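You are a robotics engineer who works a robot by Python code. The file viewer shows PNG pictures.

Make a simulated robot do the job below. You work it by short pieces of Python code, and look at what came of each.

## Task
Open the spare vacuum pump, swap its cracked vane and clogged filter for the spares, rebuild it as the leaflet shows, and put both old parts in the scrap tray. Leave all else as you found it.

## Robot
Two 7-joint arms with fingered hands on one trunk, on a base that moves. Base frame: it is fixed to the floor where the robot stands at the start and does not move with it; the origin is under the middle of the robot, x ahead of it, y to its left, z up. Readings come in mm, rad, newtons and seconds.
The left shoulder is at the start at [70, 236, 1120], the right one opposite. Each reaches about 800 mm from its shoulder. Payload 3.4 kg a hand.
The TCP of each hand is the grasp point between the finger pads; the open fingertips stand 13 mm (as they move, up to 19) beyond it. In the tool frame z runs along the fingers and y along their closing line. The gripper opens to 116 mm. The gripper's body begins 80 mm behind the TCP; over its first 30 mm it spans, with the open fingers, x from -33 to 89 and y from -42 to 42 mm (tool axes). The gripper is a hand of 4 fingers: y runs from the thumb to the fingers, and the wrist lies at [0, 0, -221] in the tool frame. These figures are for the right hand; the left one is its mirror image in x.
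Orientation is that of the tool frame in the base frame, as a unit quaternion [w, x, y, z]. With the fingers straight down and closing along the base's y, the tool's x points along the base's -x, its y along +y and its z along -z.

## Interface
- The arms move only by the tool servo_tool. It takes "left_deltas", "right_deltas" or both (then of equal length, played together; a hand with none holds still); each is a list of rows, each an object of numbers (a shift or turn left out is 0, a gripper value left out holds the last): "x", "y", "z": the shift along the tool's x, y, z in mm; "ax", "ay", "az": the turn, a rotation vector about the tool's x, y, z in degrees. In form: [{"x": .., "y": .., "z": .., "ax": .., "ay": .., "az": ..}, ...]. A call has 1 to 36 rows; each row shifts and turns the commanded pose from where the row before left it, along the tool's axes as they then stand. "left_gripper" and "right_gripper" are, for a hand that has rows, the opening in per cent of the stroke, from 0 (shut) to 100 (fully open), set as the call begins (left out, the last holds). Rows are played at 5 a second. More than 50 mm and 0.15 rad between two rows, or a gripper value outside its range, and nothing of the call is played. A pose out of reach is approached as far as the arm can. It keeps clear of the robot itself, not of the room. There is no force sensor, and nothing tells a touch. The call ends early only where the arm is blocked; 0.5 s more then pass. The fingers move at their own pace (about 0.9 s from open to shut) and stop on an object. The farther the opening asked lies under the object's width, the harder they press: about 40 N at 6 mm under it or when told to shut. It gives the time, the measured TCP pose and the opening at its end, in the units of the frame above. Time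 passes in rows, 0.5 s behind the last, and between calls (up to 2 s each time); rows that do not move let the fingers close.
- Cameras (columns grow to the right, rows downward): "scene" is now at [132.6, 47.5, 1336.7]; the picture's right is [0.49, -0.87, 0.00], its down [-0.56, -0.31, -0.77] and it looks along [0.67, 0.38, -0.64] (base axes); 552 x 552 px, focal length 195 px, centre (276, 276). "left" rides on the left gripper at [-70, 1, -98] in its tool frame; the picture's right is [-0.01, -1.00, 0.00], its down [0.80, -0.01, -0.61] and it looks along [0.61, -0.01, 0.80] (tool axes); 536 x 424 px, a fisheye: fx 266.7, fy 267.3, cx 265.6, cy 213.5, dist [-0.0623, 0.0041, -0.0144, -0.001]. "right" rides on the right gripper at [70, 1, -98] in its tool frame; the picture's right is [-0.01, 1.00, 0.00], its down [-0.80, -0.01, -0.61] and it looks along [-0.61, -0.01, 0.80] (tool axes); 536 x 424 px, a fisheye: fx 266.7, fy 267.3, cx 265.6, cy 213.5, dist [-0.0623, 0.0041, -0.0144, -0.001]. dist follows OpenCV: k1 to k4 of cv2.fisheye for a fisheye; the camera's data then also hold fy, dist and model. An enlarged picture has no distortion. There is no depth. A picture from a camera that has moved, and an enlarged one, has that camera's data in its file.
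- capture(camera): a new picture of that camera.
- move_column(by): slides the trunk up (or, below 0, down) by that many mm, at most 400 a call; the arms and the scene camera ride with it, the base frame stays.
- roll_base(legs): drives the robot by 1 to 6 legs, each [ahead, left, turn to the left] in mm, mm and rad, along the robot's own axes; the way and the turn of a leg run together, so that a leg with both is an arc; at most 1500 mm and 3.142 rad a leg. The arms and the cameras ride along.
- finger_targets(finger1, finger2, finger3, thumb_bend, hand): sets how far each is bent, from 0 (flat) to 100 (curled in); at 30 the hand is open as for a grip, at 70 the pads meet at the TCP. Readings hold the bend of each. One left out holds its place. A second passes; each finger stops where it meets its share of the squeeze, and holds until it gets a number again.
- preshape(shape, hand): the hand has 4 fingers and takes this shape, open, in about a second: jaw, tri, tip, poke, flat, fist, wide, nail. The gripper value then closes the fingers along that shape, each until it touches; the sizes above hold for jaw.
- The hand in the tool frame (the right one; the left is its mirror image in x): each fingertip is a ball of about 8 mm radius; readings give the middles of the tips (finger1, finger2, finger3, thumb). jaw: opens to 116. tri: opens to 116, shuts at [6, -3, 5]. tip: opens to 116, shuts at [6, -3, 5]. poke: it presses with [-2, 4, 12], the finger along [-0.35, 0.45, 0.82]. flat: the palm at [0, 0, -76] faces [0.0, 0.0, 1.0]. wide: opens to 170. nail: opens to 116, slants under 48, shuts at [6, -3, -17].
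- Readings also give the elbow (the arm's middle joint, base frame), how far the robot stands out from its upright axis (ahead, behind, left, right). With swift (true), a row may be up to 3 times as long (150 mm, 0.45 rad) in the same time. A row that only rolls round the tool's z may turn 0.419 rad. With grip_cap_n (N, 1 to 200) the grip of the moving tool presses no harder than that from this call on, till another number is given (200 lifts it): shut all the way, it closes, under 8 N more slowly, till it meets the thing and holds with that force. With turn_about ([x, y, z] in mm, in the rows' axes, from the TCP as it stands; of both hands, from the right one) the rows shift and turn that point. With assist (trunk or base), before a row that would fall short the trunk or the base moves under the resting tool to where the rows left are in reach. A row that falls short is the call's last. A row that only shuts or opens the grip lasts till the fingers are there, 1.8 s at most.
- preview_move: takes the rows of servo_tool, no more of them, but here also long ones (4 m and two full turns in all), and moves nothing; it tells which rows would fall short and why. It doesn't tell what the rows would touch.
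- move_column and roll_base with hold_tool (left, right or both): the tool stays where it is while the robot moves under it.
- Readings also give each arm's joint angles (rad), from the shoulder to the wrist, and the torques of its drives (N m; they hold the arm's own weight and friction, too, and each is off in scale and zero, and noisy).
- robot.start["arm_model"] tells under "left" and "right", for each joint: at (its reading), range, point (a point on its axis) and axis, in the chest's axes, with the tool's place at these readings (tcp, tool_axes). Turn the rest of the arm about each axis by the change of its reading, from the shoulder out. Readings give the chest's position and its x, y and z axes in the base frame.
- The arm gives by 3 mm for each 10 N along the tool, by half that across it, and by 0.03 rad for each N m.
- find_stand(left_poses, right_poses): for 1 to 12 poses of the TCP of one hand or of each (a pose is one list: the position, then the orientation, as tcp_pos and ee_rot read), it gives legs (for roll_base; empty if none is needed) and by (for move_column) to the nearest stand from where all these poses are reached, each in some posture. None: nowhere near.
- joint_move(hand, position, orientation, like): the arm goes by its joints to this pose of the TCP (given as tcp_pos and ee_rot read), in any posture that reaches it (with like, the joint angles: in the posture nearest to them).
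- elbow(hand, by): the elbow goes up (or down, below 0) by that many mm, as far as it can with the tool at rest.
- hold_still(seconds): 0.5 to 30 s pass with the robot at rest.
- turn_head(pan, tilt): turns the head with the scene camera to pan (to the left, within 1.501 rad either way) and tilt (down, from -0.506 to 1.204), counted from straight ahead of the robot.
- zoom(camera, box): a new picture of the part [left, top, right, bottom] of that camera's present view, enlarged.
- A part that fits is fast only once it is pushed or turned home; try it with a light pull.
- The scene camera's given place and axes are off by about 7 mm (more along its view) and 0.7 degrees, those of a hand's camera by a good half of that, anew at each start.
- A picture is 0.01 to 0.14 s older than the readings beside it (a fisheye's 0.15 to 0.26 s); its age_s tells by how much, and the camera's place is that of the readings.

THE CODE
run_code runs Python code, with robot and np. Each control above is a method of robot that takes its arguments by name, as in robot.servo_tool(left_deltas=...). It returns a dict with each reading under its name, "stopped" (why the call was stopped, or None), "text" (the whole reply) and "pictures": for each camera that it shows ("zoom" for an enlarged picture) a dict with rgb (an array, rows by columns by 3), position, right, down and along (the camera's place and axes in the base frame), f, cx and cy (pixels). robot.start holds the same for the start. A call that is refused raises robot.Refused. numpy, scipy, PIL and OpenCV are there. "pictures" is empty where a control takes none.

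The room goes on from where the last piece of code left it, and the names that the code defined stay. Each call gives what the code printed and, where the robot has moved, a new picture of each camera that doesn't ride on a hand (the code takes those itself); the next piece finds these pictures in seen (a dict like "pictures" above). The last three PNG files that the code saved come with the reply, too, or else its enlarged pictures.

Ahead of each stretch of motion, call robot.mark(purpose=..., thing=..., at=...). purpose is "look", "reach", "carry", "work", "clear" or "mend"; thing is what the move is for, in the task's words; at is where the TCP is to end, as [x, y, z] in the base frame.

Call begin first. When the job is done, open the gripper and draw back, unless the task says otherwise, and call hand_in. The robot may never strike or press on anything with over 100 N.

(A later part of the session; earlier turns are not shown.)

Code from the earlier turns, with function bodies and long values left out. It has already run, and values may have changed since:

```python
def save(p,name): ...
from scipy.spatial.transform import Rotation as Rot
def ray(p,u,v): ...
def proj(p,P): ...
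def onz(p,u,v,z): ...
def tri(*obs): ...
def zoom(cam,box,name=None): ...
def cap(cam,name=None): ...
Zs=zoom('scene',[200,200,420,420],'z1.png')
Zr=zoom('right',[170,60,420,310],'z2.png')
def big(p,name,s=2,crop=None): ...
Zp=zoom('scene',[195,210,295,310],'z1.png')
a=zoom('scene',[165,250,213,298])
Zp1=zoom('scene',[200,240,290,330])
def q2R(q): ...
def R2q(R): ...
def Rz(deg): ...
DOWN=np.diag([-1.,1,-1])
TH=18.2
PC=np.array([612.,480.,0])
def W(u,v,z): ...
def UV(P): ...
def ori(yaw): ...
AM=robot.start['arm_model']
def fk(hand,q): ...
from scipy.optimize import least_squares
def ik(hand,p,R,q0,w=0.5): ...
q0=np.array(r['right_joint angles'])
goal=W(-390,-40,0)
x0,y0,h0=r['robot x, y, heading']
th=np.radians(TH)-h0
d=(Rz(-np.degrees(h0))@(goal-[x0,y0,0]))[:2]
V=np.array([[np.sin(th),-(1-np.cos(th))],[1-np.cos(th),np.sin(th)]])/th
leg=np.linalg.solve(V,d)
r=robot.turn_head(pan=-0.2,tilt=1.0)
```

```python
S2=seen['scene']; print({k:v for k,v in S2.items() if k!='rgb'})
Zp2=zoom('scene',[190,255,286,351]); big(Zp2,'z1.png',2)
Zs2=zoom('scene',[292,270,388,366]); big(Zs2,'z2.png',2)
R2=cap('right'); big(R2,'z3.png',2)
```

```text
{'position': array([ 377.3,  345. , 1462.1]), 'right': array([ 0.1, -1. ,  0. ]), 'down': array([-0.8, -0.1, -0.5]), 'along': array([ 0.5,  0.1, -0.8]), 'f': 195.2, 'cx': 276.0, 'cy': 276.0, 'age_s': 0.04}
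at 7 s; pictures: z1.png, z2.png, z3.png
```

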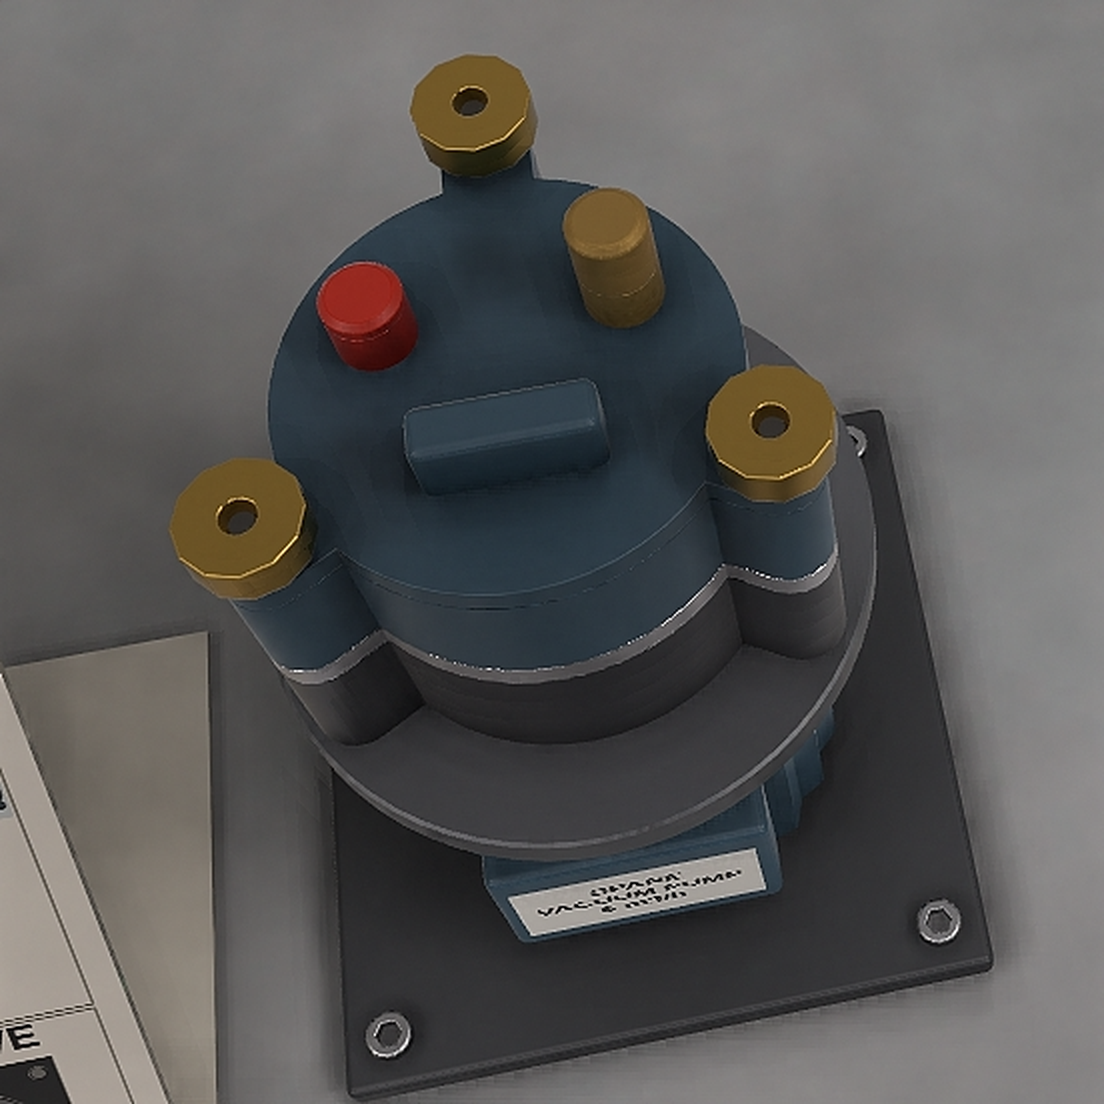

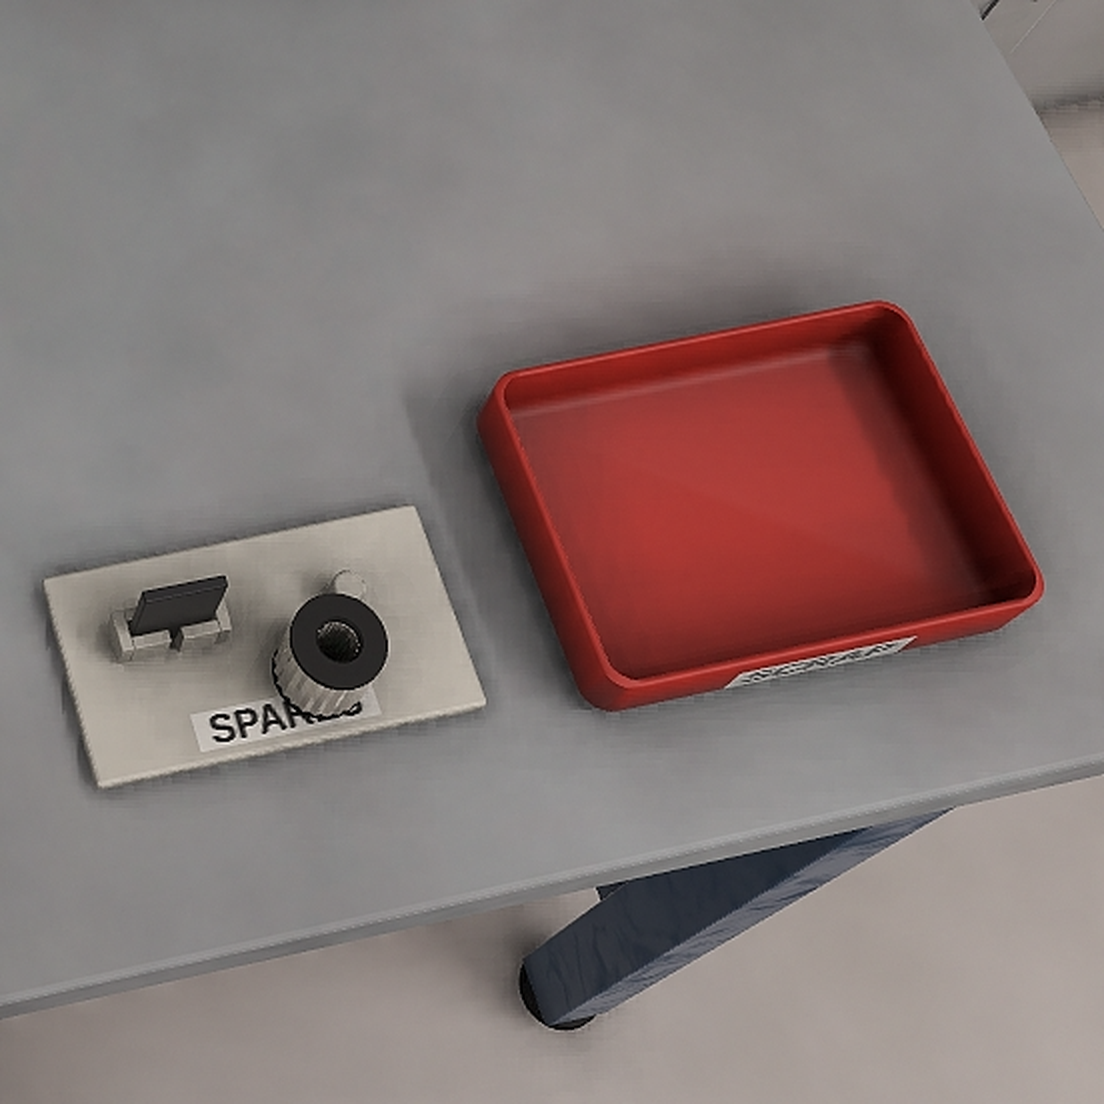

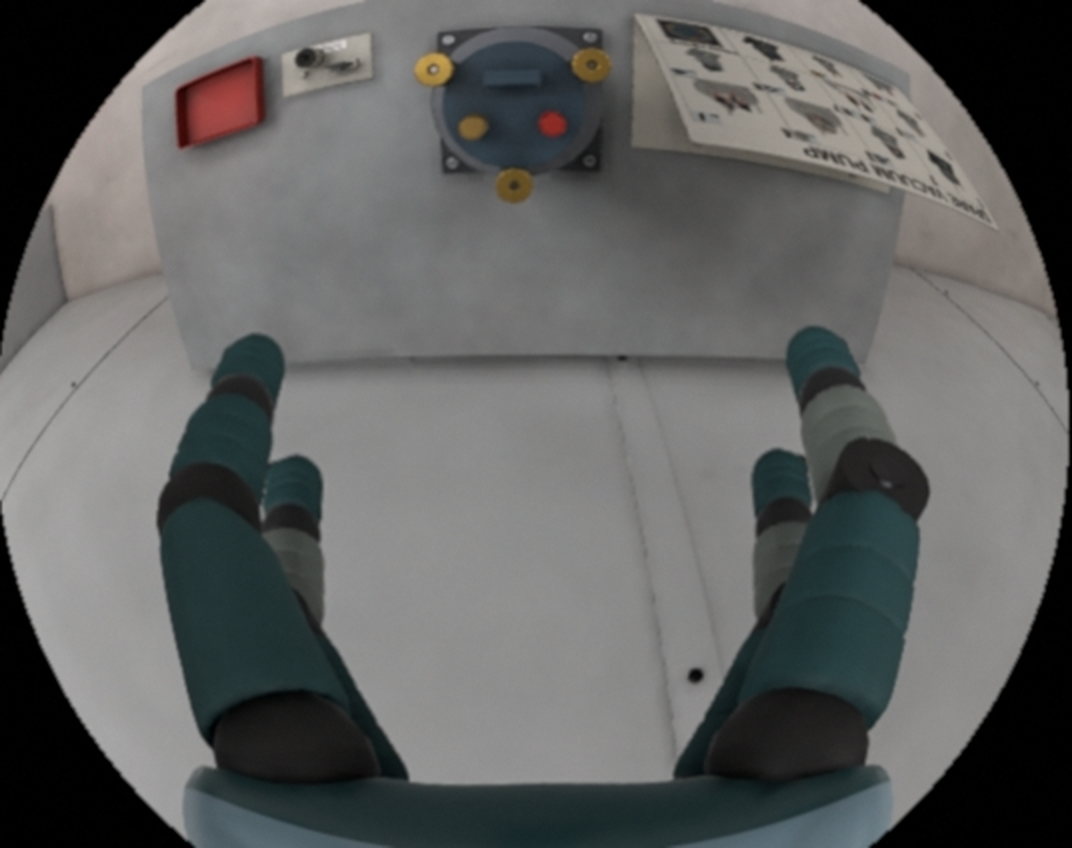

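```python
Zr2=zoom('right',[203,5,313,105]); big(Zr2,'z1.png',2); print({k:v for k,v in Zr2.items() if k!='rgb'})
Zr2b=zoom('right',[120,5,200,65]); big(Zr2b,'z2.png',2); print({k:v for k,v in Zr2b.items() if k!='rgb'})
```

```text
{'position': array([ 605.3,  501.4, 1431.2]), 'right': array([-0.3,  1. , -0. ]), 'down': array([0.8, 0.2, 0.6]), 'along': array([ 0.6,  0.2, -0.8]), 'f': 798.9, 'cx': 302.0, 'cy': 883.2, 'age_s': 0.239}
{'position': array([ 605.3,  501.4, 1431.2]), 'right': array([-0.3,  1. , -0. ]), 'down': array([0.8, 0.2, 0.6]), 'along': array([ 0.6,  0.2, -0.8]), 'f': 736.5, 'cx': 731.8, 'cy': 1019.6, 'age_s': 0.239}
at 7 s; pictures: z1.png, z2.png
```

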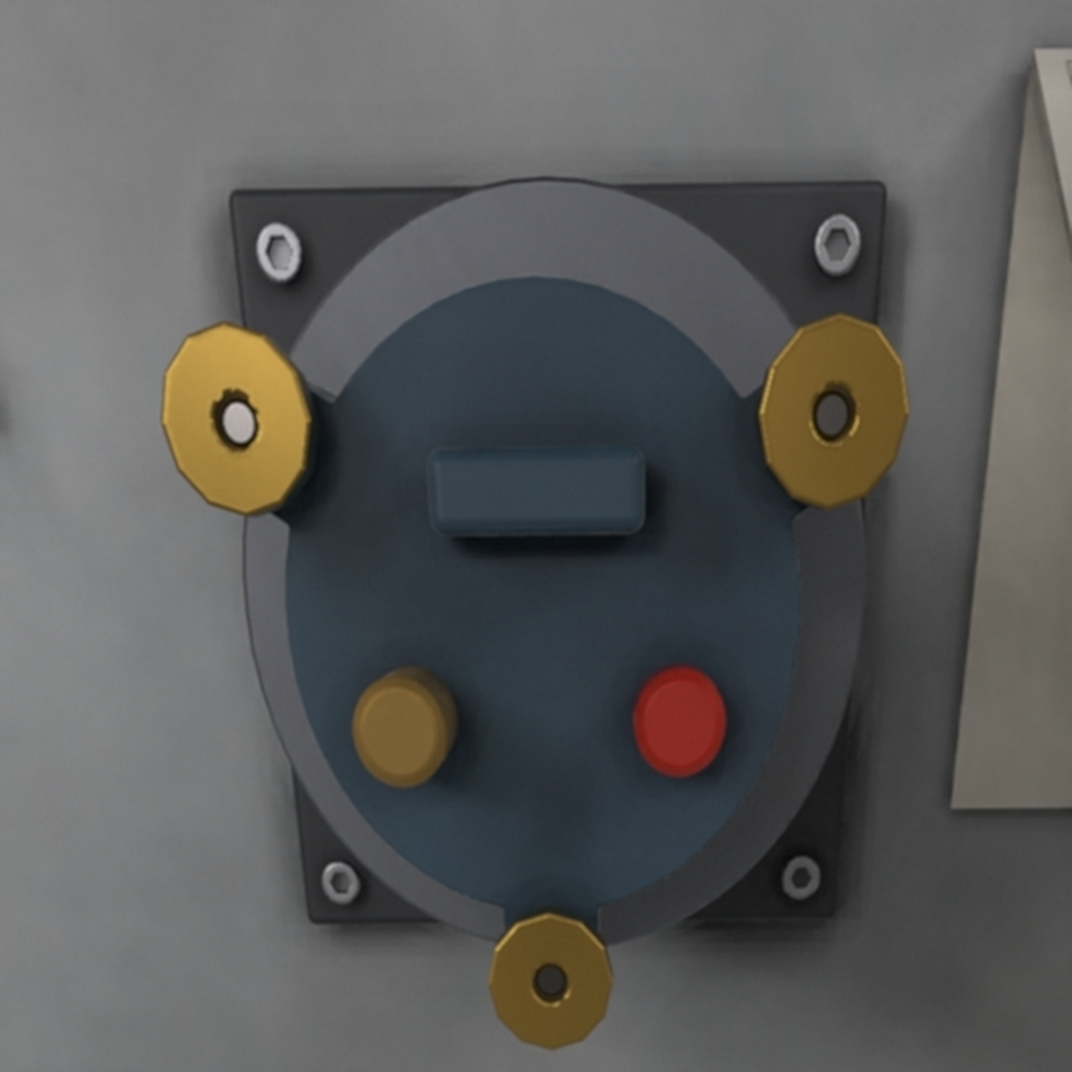

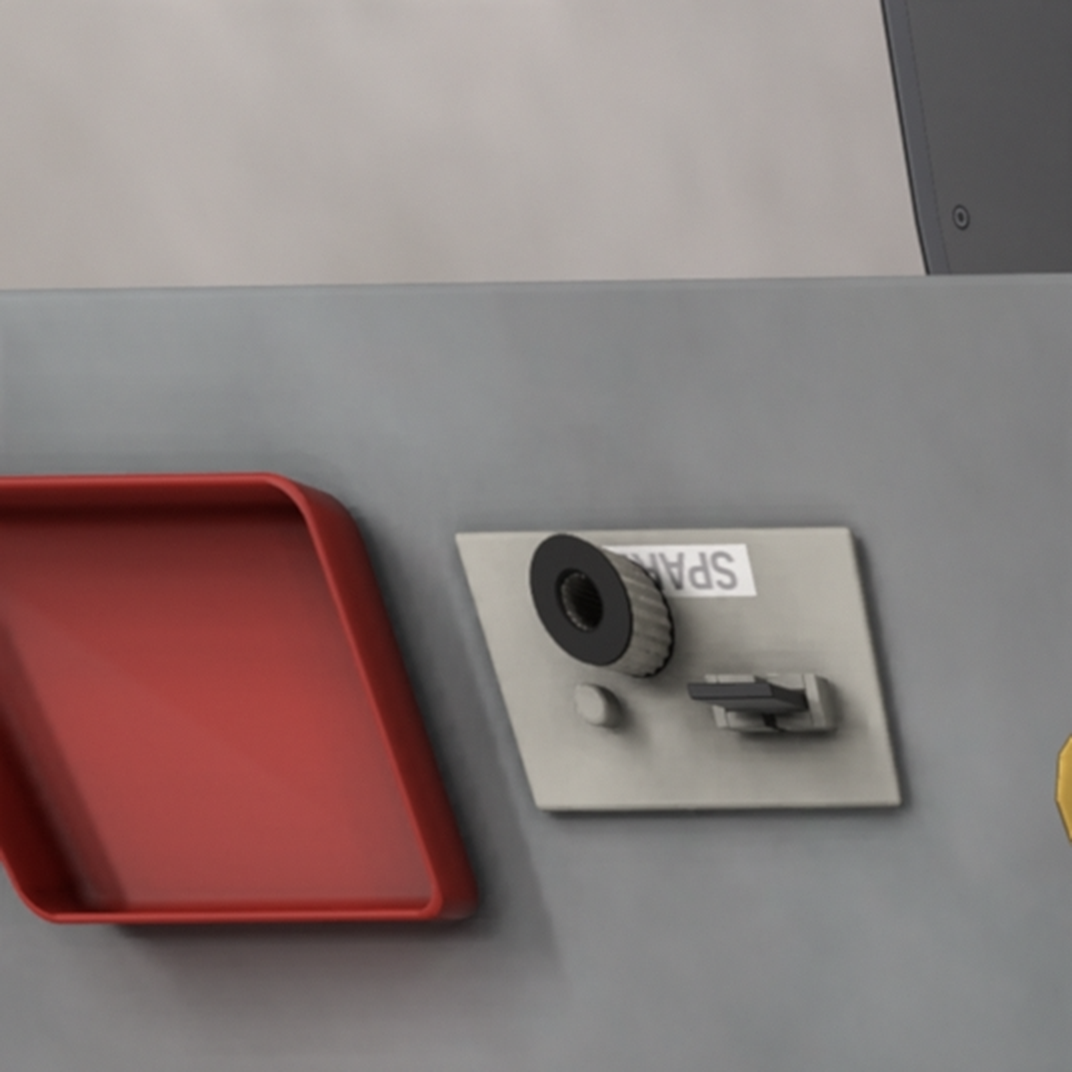

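```python
OBS=[]  # (cam, station, pic, name, u, v, sigma_px)
def add(cam,st,p,s,sig=0.7,**k):
    for n,(u,v) in k.items(): OBS.append((cam,st,p,n,u/s,v/s,sig))
add('scene','s0',Zp,1,1.0,nFR=(297,150.5),nB=(259,71.5),nFL=(117,132.5),bFL=(122,460),bFR=(340,492),bBR=(394,348))
add('scene','s0',Zs,1,1.2,cFL=(201,277),cFR=(284,290),cBR=(286,256),cBL=(207,246),fil=(254,260))
add('scene','s1',Zp1,2,nFR=(641,386),nB=(562,188),nFL=(289,343),bFL=(288,936),bFR=(721,1008),bBR=(826,682))
add('scene','s2',Zp2,2,nFR=(770,419),nB=(470,100),nFL=(237,515),bFL=(388,1034),bFR=(939,920),red=(361,295),brass=(606,220))
add('scene','s2',Zs2,2,cFL=(100,783),cFR=(486,703),cBR=(414,506),cBL=(44,579),fil=(339,641))
add('right','r2',Zr2,2,nFR=(236,420),nFL=(834,413),nB=(550,981),bFR=(279,252),bFL=(837,244),bBR=(341,882),bBL=(801,877),red=(680,723),brass=(399,731))
add('right','r2',Zr2b,2,cFR=(456,534),cFL=(849,528),cBL=(900,804),cBR=(538,808),fil=(581,600))
add('right','r0',Zr,1,1.2,cFL=(363,199),cFR=(261,230),cBR=(271,274),cBL=(367,247),bFR=(451,198),fil=(307,243))
LEVEL=[['nFR','nFL','nB'],['bFL','bFR','bBR','bBL'],['cFL','cFR','cBR','cBL']]
CAL={'scene':np.zeros(6),'right':np.zeros(6),'left':np.zeros(6)}
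def corr(p,c):
    A=np.array([p['right'],p['down'],p['along']]).T
    U,_,Vt=np.linalg.svd(A); A=U@Vt
    B=A@Rot.from_rotvec(c[3:]/1000).as_matrix()
    q=dict(p); q['position']=np.array(p['position'])+A@c[:3]; q['right'],q['down'],q['along']=B.T
    return q
PTS={}; STN={}
def bundle(verbose=True):
    names=sorted({o[3] for o in OBS}); sts=sorted({o[1] for o in OBS}); cams=['scene','right','left']
    x0=[CAL[c] for c in cams]+[np.zeros(6) for s in sts]
    for n in names:
        ob=[(o[2],o[4],o[5]) for o in OBS if o[3]==n]
        if n in PTS: x0.append(PTS[n])
        else: x0.append(tri(*ob)[0] if len({o[1] for o in OBS if o[3]==n})>1 else onz(*ob[0],800))
    x0=np.concatenate(x0); a=18; b=18+6*len(sts)
    def f(x,det=False):
        C=dict(zip(cams,x[:a].reshape(3,6))); S=dict(zip(sts,x[a:b].reshape(-1,6))); P=dict(zip(names,x[b:].reshape(-1,3)))
        cache={}; res=[]
        for cam,st,p,n,u,v,sg in OBS:
            if id(p) not in cache: cache[id(p)]=corr(p,C[cam]+S[st])
            res.append((proj(cache[id(p)],P[n])-[u,v])/sg)
        if det: return C,S,P,res
        res.append(C['scene']/[4,4,6,7,7,7])
        for c in cams[1:]: res.append(C[c]/[2.3,2.3,3.3,4,4,4])
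        for s in sts: res.append(S[s]/[.6,.6,.6,1.2,1.2,1.2])
        for g in LEVEL:
            z=np.array([P[n][2] for n in g if n in P]); 
            if len(z)>1: res.append((z-z.mean())/0.15)
        return np.concatenate(res)
    s=least_squares(f,x0,loss='soft_l1',f_scale=2,x_scale='jac')
    C,S,P,res=f(s.x,True); CAL.update(C); PTS.update(P); STN.update(S)
    sd=np.sqrt(np.diag(np.linalg.pinv(s.jac.T@s.jac)))
    if verbose:
        for i,c in enumerate(cams[:2]): print(c,C[c],'+-',sd[6*i:6*i+6])
        for i,n in enumerate(names): print(n,UV(P[n]),'+-',sd[b+3*i:b+3*i+3])
        print('rms',np.sqrt(np.mean(np.square(res))),[(o[1],o[3],e.round(1).tolist()) for o,e in zip(OBS,res) if np.abs(e).max()>2])
bundle()
```

```text
scene [-3.5 -1.6 -3.4 -5.2  3.2  4.7] +- [2.3 2.3 2.7 2.3 2.7 2.1]
right [-1.5 -1.2  1.9 -3.1 -3.5  3.7] +- [1.9 1.9 2.5 2.9 2.4 2.3]
bBL [100.3  91.4 758.3] +- [2.3 2.4 2.7]
bBR [ 99.1 -79.4 758.3] +- [2.4 2.3 2.7]
bFL [-70.5  92.7 758.3] +- [2.2 2.2 2.7]
bFR [-71.7 -78.2 758.3] +- [2.2 2.2 2.7]
brass [  31.7  -23.8 1023.7] +- [1.9 2.  2.7]
cBL [ -33.2 -179.3  747.3] +- [2.3 2.2 2.8]
cBR [ -34.3 -308.3  747.3] +- [2.4 2.3 2.8]
cFL [-101.8 -179.   747.4] +- [2.2 2.2 2.8]
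cFR [-102.9 -307.7  747.3] +- [2.3 2.3 2.8]
fil [ -82.5 -258.1  781.1] +- [2.2 2.2 2.9]
nB [  84.     6.1 1009.2] +- [2.  2.1 2.6]
nFL [ -19.4   67.  1009.2] +- [1.9 2.  2.6]
nFR [ -20.3  -53.1 1009.2] +- [1.9 2.  2.6]
red [  32.5   36.6 1009.1] +- [1.9 2.  2.8]
rms 0.33598546654873845 []
at 7 s; pictures: none, as the robot has not moved
```

```python
robot.mark(purpose='reach',thing='front right nut of the pump',at=W(-20,-53,1009).tolist())
r=robot.preshape(shape='tri',hand='right')
for k in ('right_tcp_pos','right_ee_rot','right_grip_width','right_bend','right_fingertips'): print(k,r[k])
p=cap('right'); big(p,'z1.png',2)
a=zoom('scene',[60,0,250,190]); big(a,'z2.png',1.5)
```

```text
right_tcp_pos [672.6, 522.1, 1333.5]
right_ee_rot [0.0, -0.156, 0.988, -0.001]
right_grip_width 115.9
right_bend [30.0, 30.0, 30.0, 30.0]
right_fingertips [[19.7, 66.0, 5.2], [-19.6, 66.1, 4.2], [-19.4, -66.6, 4.9], [19.3, -65.8, 4.9]]
at 8 s; pictures: scene, z1.png, z2.png
```

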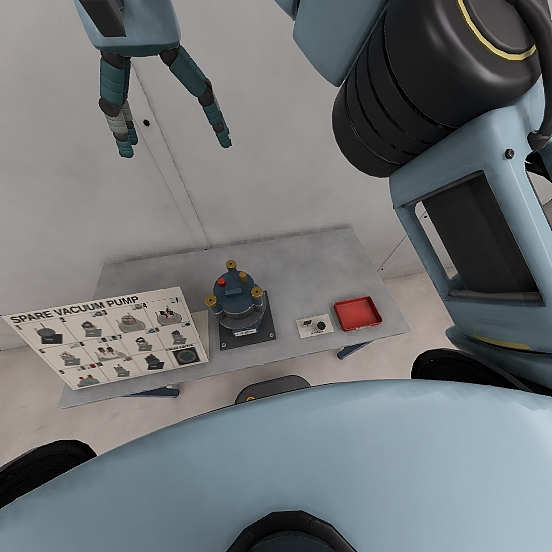

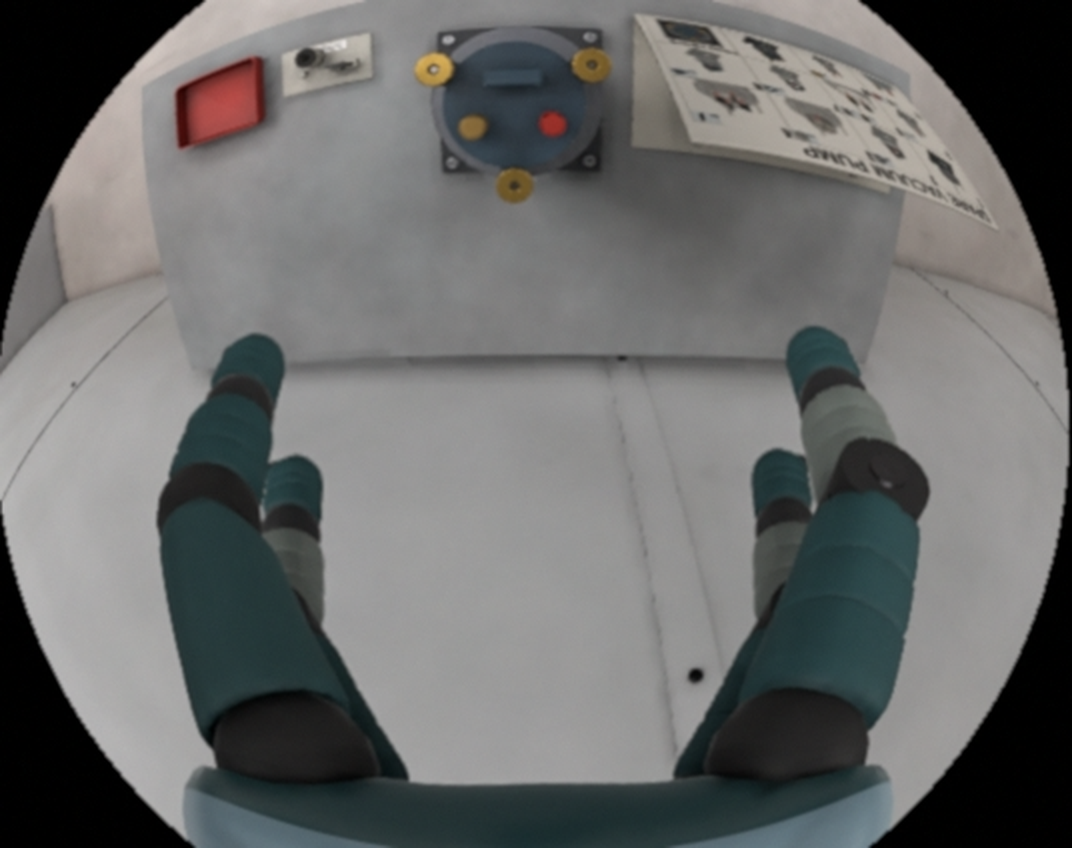

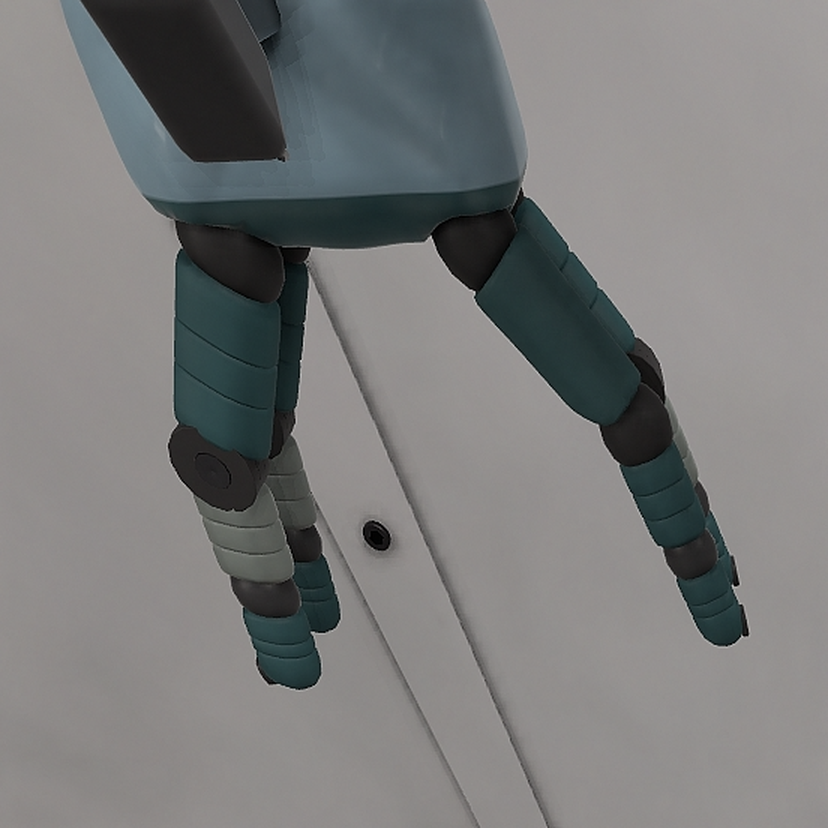

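```python
from scipy.spatial.transform import Slerp
CMD={'right':[np.array([672.9,523.1,1333.1]),Rz(18.0)@DOWN],'left':[np.array([430.3,860.8,1269.3]),Rz(18.05)@DOWN]}
YAW={'right':-0.2,'left':-0.15}
LOG=[]
def rows_for(hand,poses):
    P,R=CMD[hand]; rows=[]
    for p,Rn in poses:
        d=R.T@(p-P); a=np.degrees(Rot.from_matrix(R.T@Rn).as_rotvec())
        rows.append({k:float(x) for k,x in zip(('x','y','z','ax','ay','az'),np.r_[d,a]) if abs(x)>1e-7}); P,R=p,Rn
    return [x if x else {'x':0.0} for x in rows]
def status(r,hand='right',tips=False):
    P=np.array(r[hand+'_tcp_pos']); R=q2R(r[hand+'_ee_rot'])
    e=np.degrees(Rot.from_matrix(R@CMD[hand][1].T).as_rotvec())
    print('t',r['time'],hand,'cmd',UV(CMD[hand][0]),'yaw %.1f'%YAW[hand],'meas-cmd',Rz(-TH)@(P-CMD[hand][0]),'rot',np.round(Rz(-TH)@e,2).tolist(),'w',r[hand+'_grip_width'],'stop',r['stopped'])
    print('   q',r[hand+'_joint angles'],'tq',r[hand+'_joint torques'])
    if tips: print('   tips',r[hand+'_fingertips'],r[hand+'_bend'])
def play(poses,yaw,hand='right',grip=None,cap_n=None,tips=False,quiet=False):
    global r
    rows=rows_for(hand,poses); kw={hand+'_deltas':rows}
    if grip is not None: kw[hand+'_gripper']=float(grip)
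    if cap_n is not None: kw['grip_cap_n']=cap_n
    r=robot.servo_tool(**kw)
    CMD[hand]=[poses[-1][0].copy(),poses[-1][1].copy()]; YAW[hand]=yaw
    LOG.append((hand,CMD[hand][0].copy(),yaw,{k:v for k,v in r.items() if k not in('pictures',)}))
    if not quiet or r['stopped']: status(r,hand,tips)
    if r['stopped']: print(r['text']); raise RuntimeError('stopped')
    return r
def plan(wps,hand='right',v=38,w=7.8,blend=30,vend=None,tilt=None):
    # wps: list of (u,v,z,yaw) in table frame; rounded corners, eased ends
    s=np.r_[UV(CMD[hand][0]),YAW[hand]]
    pts=[s]+[np.array(x,float) for x in wps]
    sc=np.array([1,1,1,v/w])
    def L(a,b): return max(np.linalg.norm((a-b)[:3]),abs(a[3]-b[3])*v/w)
    dense=[pts[0]]
    for i in range(1,len(pts)-1):
        a,b,c=pts[i-1],pts[i],pts[i+1]; bl=blend[i-1] if hasattr(blend,'__len__') else blend
        p0=b+(a-b)*min(.5,bl/max(np.linalg.norm((a-b)[:3]),1e-6)); p1=b+(c-b)*min(.5,bl/max(np.linalg.norm((c-b)[:3]),1e-6))
        for t in np.linspace(0,1,12): dense.append((1-t)**2*p0+2*t*(1-t)*b+t*t*p1)
    dense.append(pts[-1]); dense=np.array(dense)
    S=np.r_[0,np.cumsum([L(a,b)+1e-9 for a,b in zip(dense[:-1],dense[1:])])]
    n=1
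    while True:
        k=np.arange(n); wt=np.minimum(1,np.minimum((k+1)/2.5,(n-k)/3.0)); 
        if S[-1]*wt.max()/wt.sum()<=v: break
        n+=1
    ss=np.cumsum(wt)/wt.sum()*S[-1]
    out=np.array([np.interp(ss,S,dense[:,j]) for j in range(4)]).T
    return [(W(*o[:3]),ori(o[3])) for o in out],float(out[-1,3])
def go(wps,hand='right',grip=None,cap_n=None,tips=False,quiet=False,**k):
    poses,yaw=plan(wps,hand,**k)
    while len(poses)>36:
        play(poses[:36],yaw,hand,grip,cap_n,quiet=True); poses=poses[36:]; grip=None
    return play(poses,yaw,hand,grip,cap_n,tips,quiet)
def here(hand='right'): return np.r_[UV(CMD[hand][0]),YAW[hand]]
def pv(wps,hand='right',**k):
    poses,yaw=plan(wps,hand,**k); print(len(poses),robot.preview_move(**{hand+'_deltas':rows_for(hand,poses[:36])})['text'])
pv([(0,-40,1130,-80),(-20,-53,1050,-150)])
go([(0,-40,1130,-80)],grip=45,tips=True)
R3=cap('right'); big(R3,'z1.png',2)
```

```text
22 every row is in reach
right fingertips at the last pose, as now bent (base frame): [[670.0, 391.0, 1045.0], [645.0, 362.0, 1045.0], [546.0, 450.0, 1045.0], [572.0, 479.0, 1045.0]]
t 11.7 right cmd [  -0.  -40. 1130.] yaw -80.0 meas-cmd [-2.  -1.8  1.9] rot [-0.08, 0.09, 0.31] w 51.5 stop None
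   q [2.012, 0.318, -1.756, 1.805, 1.97, -1.443, 1.241] tq [11.55, 1.4, 5.78, -1.79, -0.06, 0.12, -0.13]
   tips [[19.2, 33.3, 4.8], [-19.2, 34.3, 5.8], [-18.9, -34.5, 5.6], [18.3, -33.4, 4.6]] [52.0, 52.0, 52.0, 52.0]
at 12 s; pictures: scene, z1.png
```

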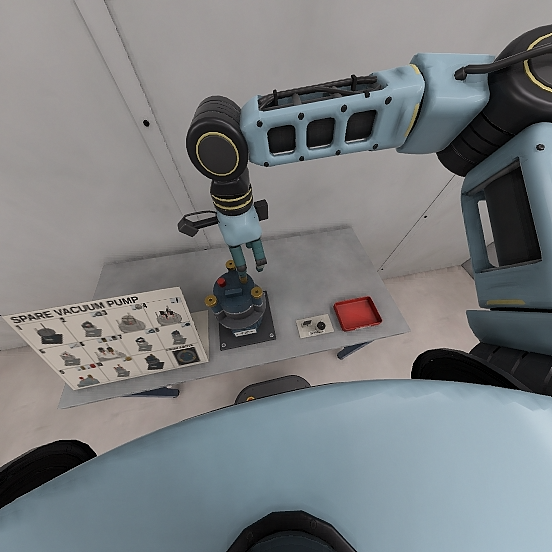

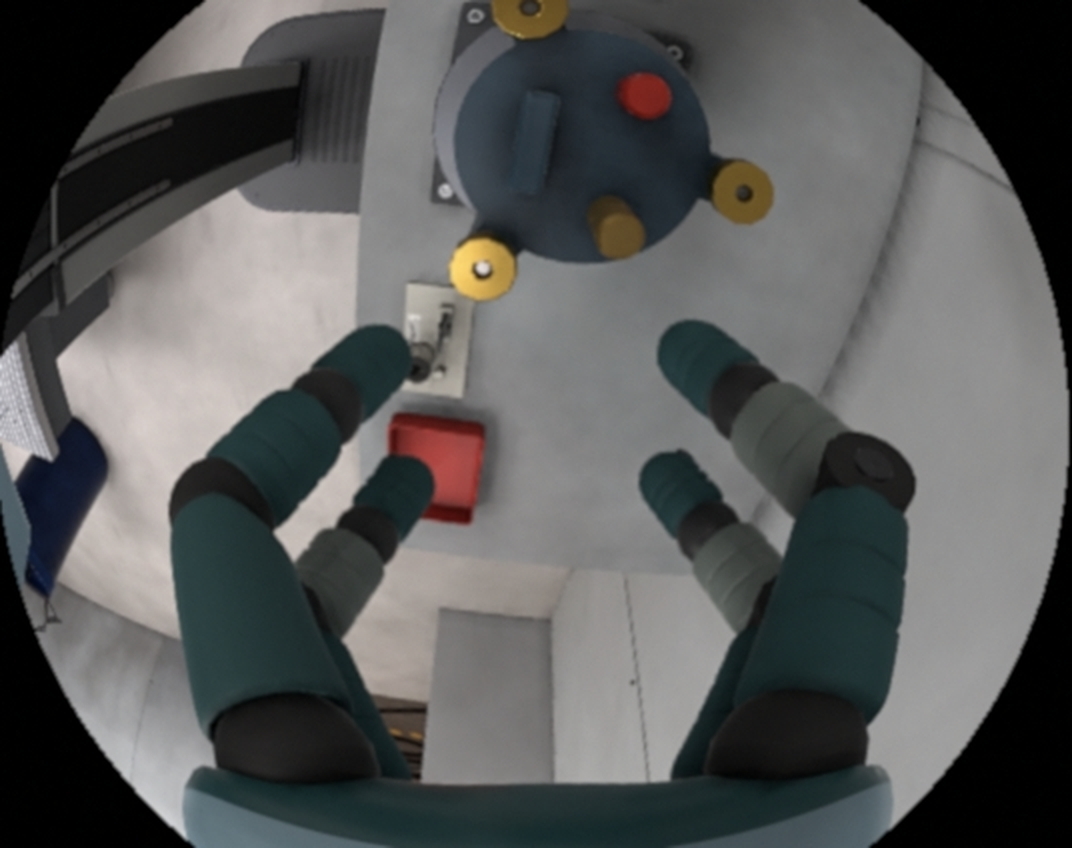

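```python
Zr3=zoom('right',[215,20,395,170]); big(Zr3,'z1.png',2)
Zp3=zoom('scene',[195,215,291,311]); big(Zp3,'z2.png',2)
def C_(p,cam): return corr(p,CAL[cam])
pz=corr(Zr2,CAL['right']+STN['r2'])
print(np.linalg.norm(onz(pz,759/2,413/2,1009.2)-onz(pz,908/2,411/2,1009.2)), np.linalg.norm(onz(pz,840/2,314/2,1009.2)-onz(pz,827/2,508/2,1009.2)))
for n,a in dict(h1=(430,450),h2=(646,448),h3=(646,532),h4=(432,536)).items(): print(n,UV(onz(pz,a[0]/2,a[1]/2,1005)))
```

```text
29.857552067587353 29.72591730719523
h1 [ -15.1  -14.9 1005. ]
h2 [ -14.7   29.4 1005. ]
h3 [  -1.    29.3 1005. ]
h4 [  -1.2  -15.6 1005. ]
at 12 s; pictures: z1.png, z2.png
```

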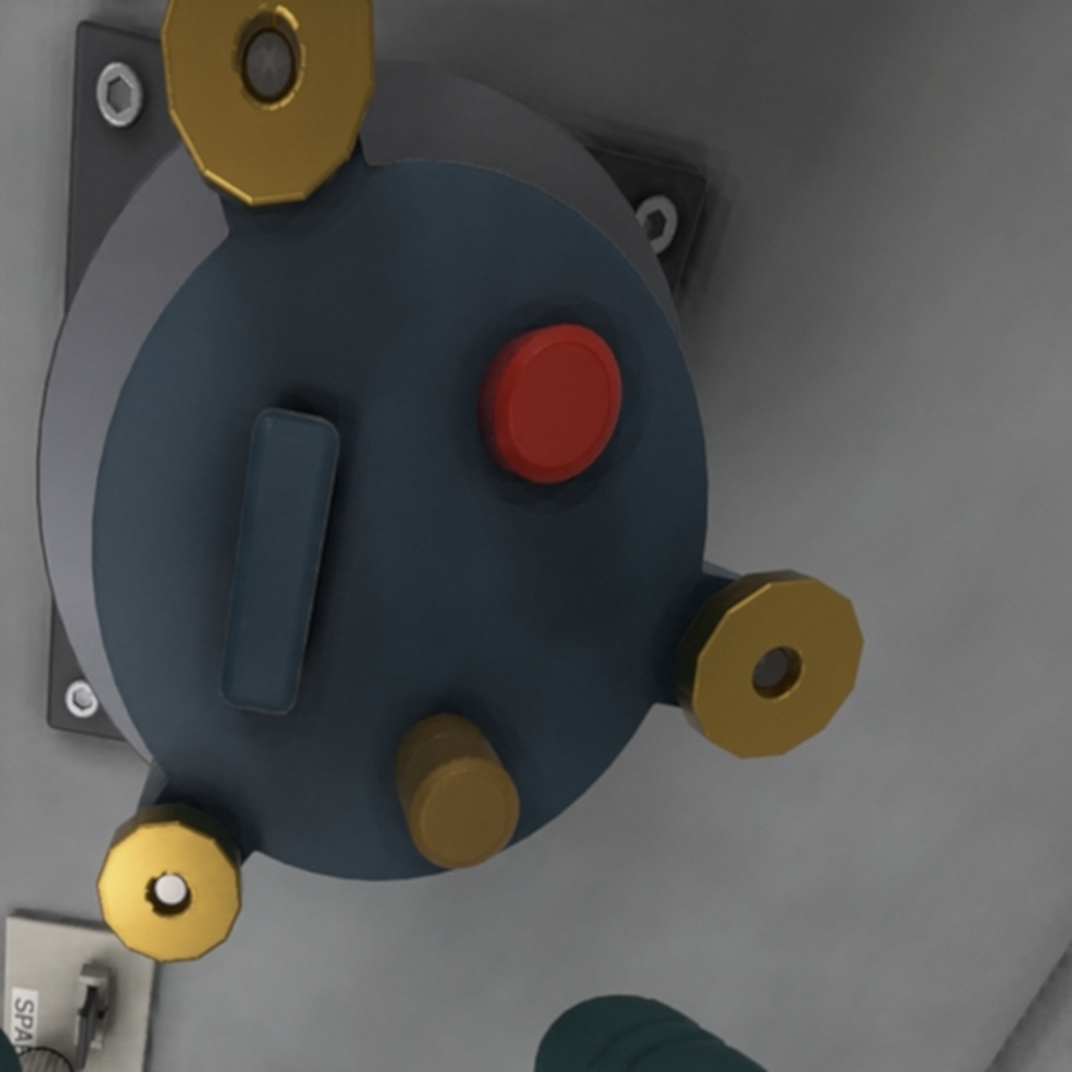

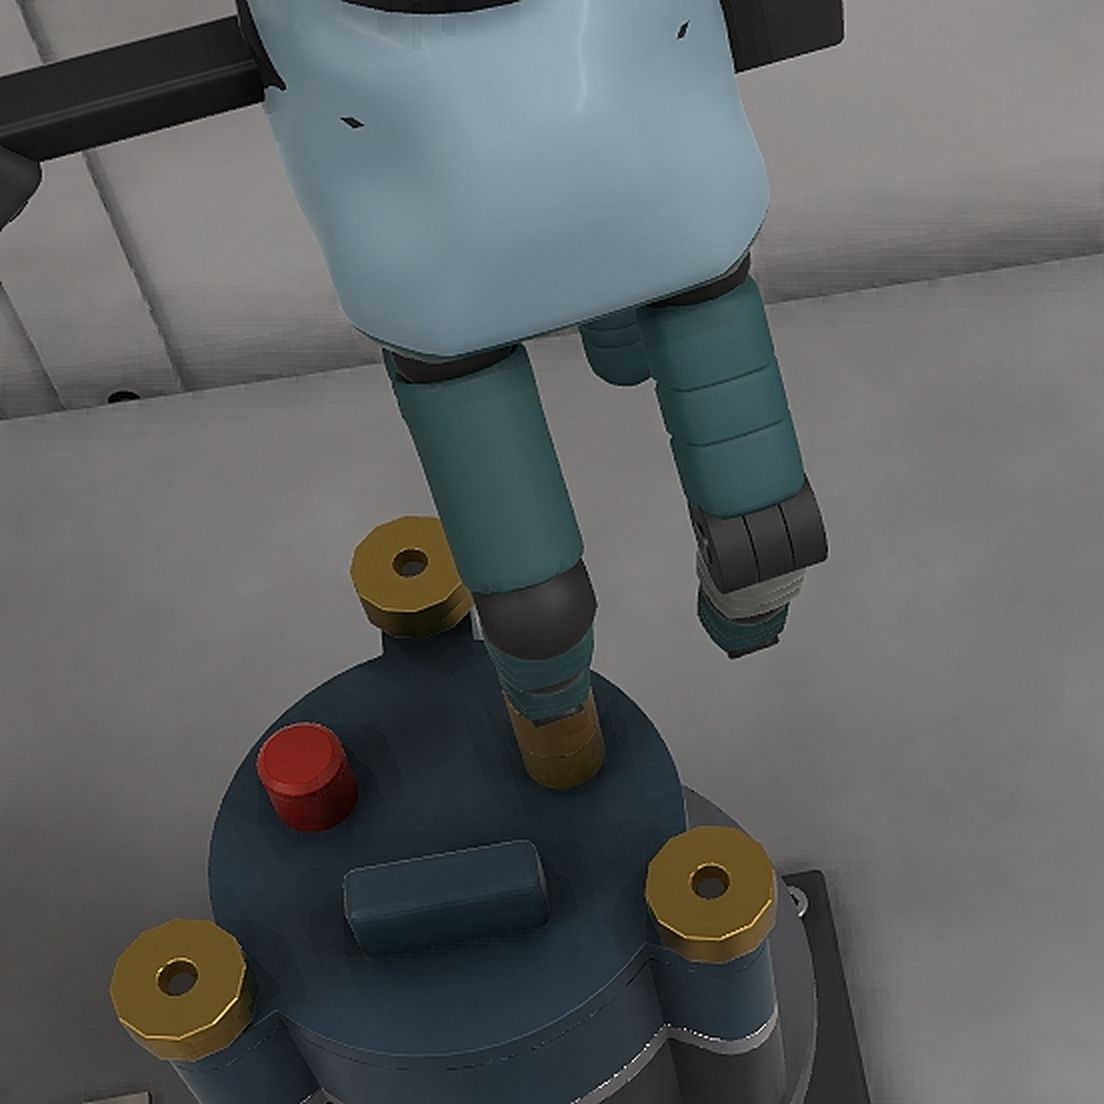

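```python
add('right','r3',Zr3,2,nFL=(268,59),nFR=(168.5,892),nB=(777,671.5),bFL=(120,94),bFR=(81,698),red=(556,404),brass=(464,814))
add('scene','s3',Zp3,2,nFR=(710,880),nB=(410,561),nFL=(177,976),red=(301,756))
bundle()
n=UV(PTS['nFR'])
go([(n[0]+1.5,n[1]+1.5,1045,-150)],grip=32,tips=True)
R4=cap('right'); big(R4,'z1.png',2)
Zr4=zoom('right',[150,40,400,290]); big(Zr4,'z2.png',2)
Zp4=zoom('scene',[205,235,301,331]); big(Zp4,'z3.png',2)
```

```text
scene [-3.2  1.5 -4.8 -4.   1.4  4.2] +- [1.5 1.9 2.5 1.9 2.1 1.9]
right [-0.9 -4.4  0.  -4.2 -3.3  3.9] +- [0.8 1.7 2.1 1.6 1.7 2. ]
bBL [ 97.   92.2 758.8] +- [1.1 1.2 2.6]
bBR [ 95.9 -78.3 758.8] +- [1.1 1.1 2.6]
bFL [-73.6  93.4 758.8] +- [1.  1.1 2.6]
bFR [-74.8 -77.3 758.8] +- [1.  1.  2.6]
brass [  28.4  -23.1 1024. ] +- [0.8 0.8 2.6]
cBL [ -36.2 -178.3  748. ] +- [1.  1.1 2.7]
cBR [ -37.3 -307.   748. ] +- [1.1 1.2 2.7]
cFL [-104.7 -178.   748. ] +- [1.  1.1 2.7]
cFR [-105.7 -306.4  748. ] +- [1.1 1.2 2.7]
fil [ -85.4 -256.9  781.7] +- [1.  1.1 2.8]
nB [  80.7    6.9 1009.4] +- [0.8 0.8 2.5]
nFL [ -22.9   67.5 1009.4] +- [0.8 0.8 2.5]
nFR [ -23.7  -52.4 1009.4] +- [0.8 0.8 2.5]
red [  28.9   37.3 1009.4] +- [0.8 0.8 2.6]
rms 0.40075042297025254 []
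t 14.5 right cmd [ -22.2  -50.9 1045. ] yaw -150.0 meas-cmd [-3.6 -2.8  1.5] rot [-0.22, -0.14, 0.11] w 37.4 stop None
   q [2.056, 0.286, -2.018, 1.963, 1.918, -1.147, 2.539] tq [11.2, 0.03, 5.16, -1.88, -0.12, 0.2, -0.05]
   tips [[18.8, 26.5, 3.5], [-18.8, 25.7, 3.4], [-18.9, -25.9, 3.8], [18.9, -25.9, 3.9]] [57.0, 57.0, 57.0, 57.0]
at 14 s; pictures: scene, z1.png, z2.png, z3.png
```

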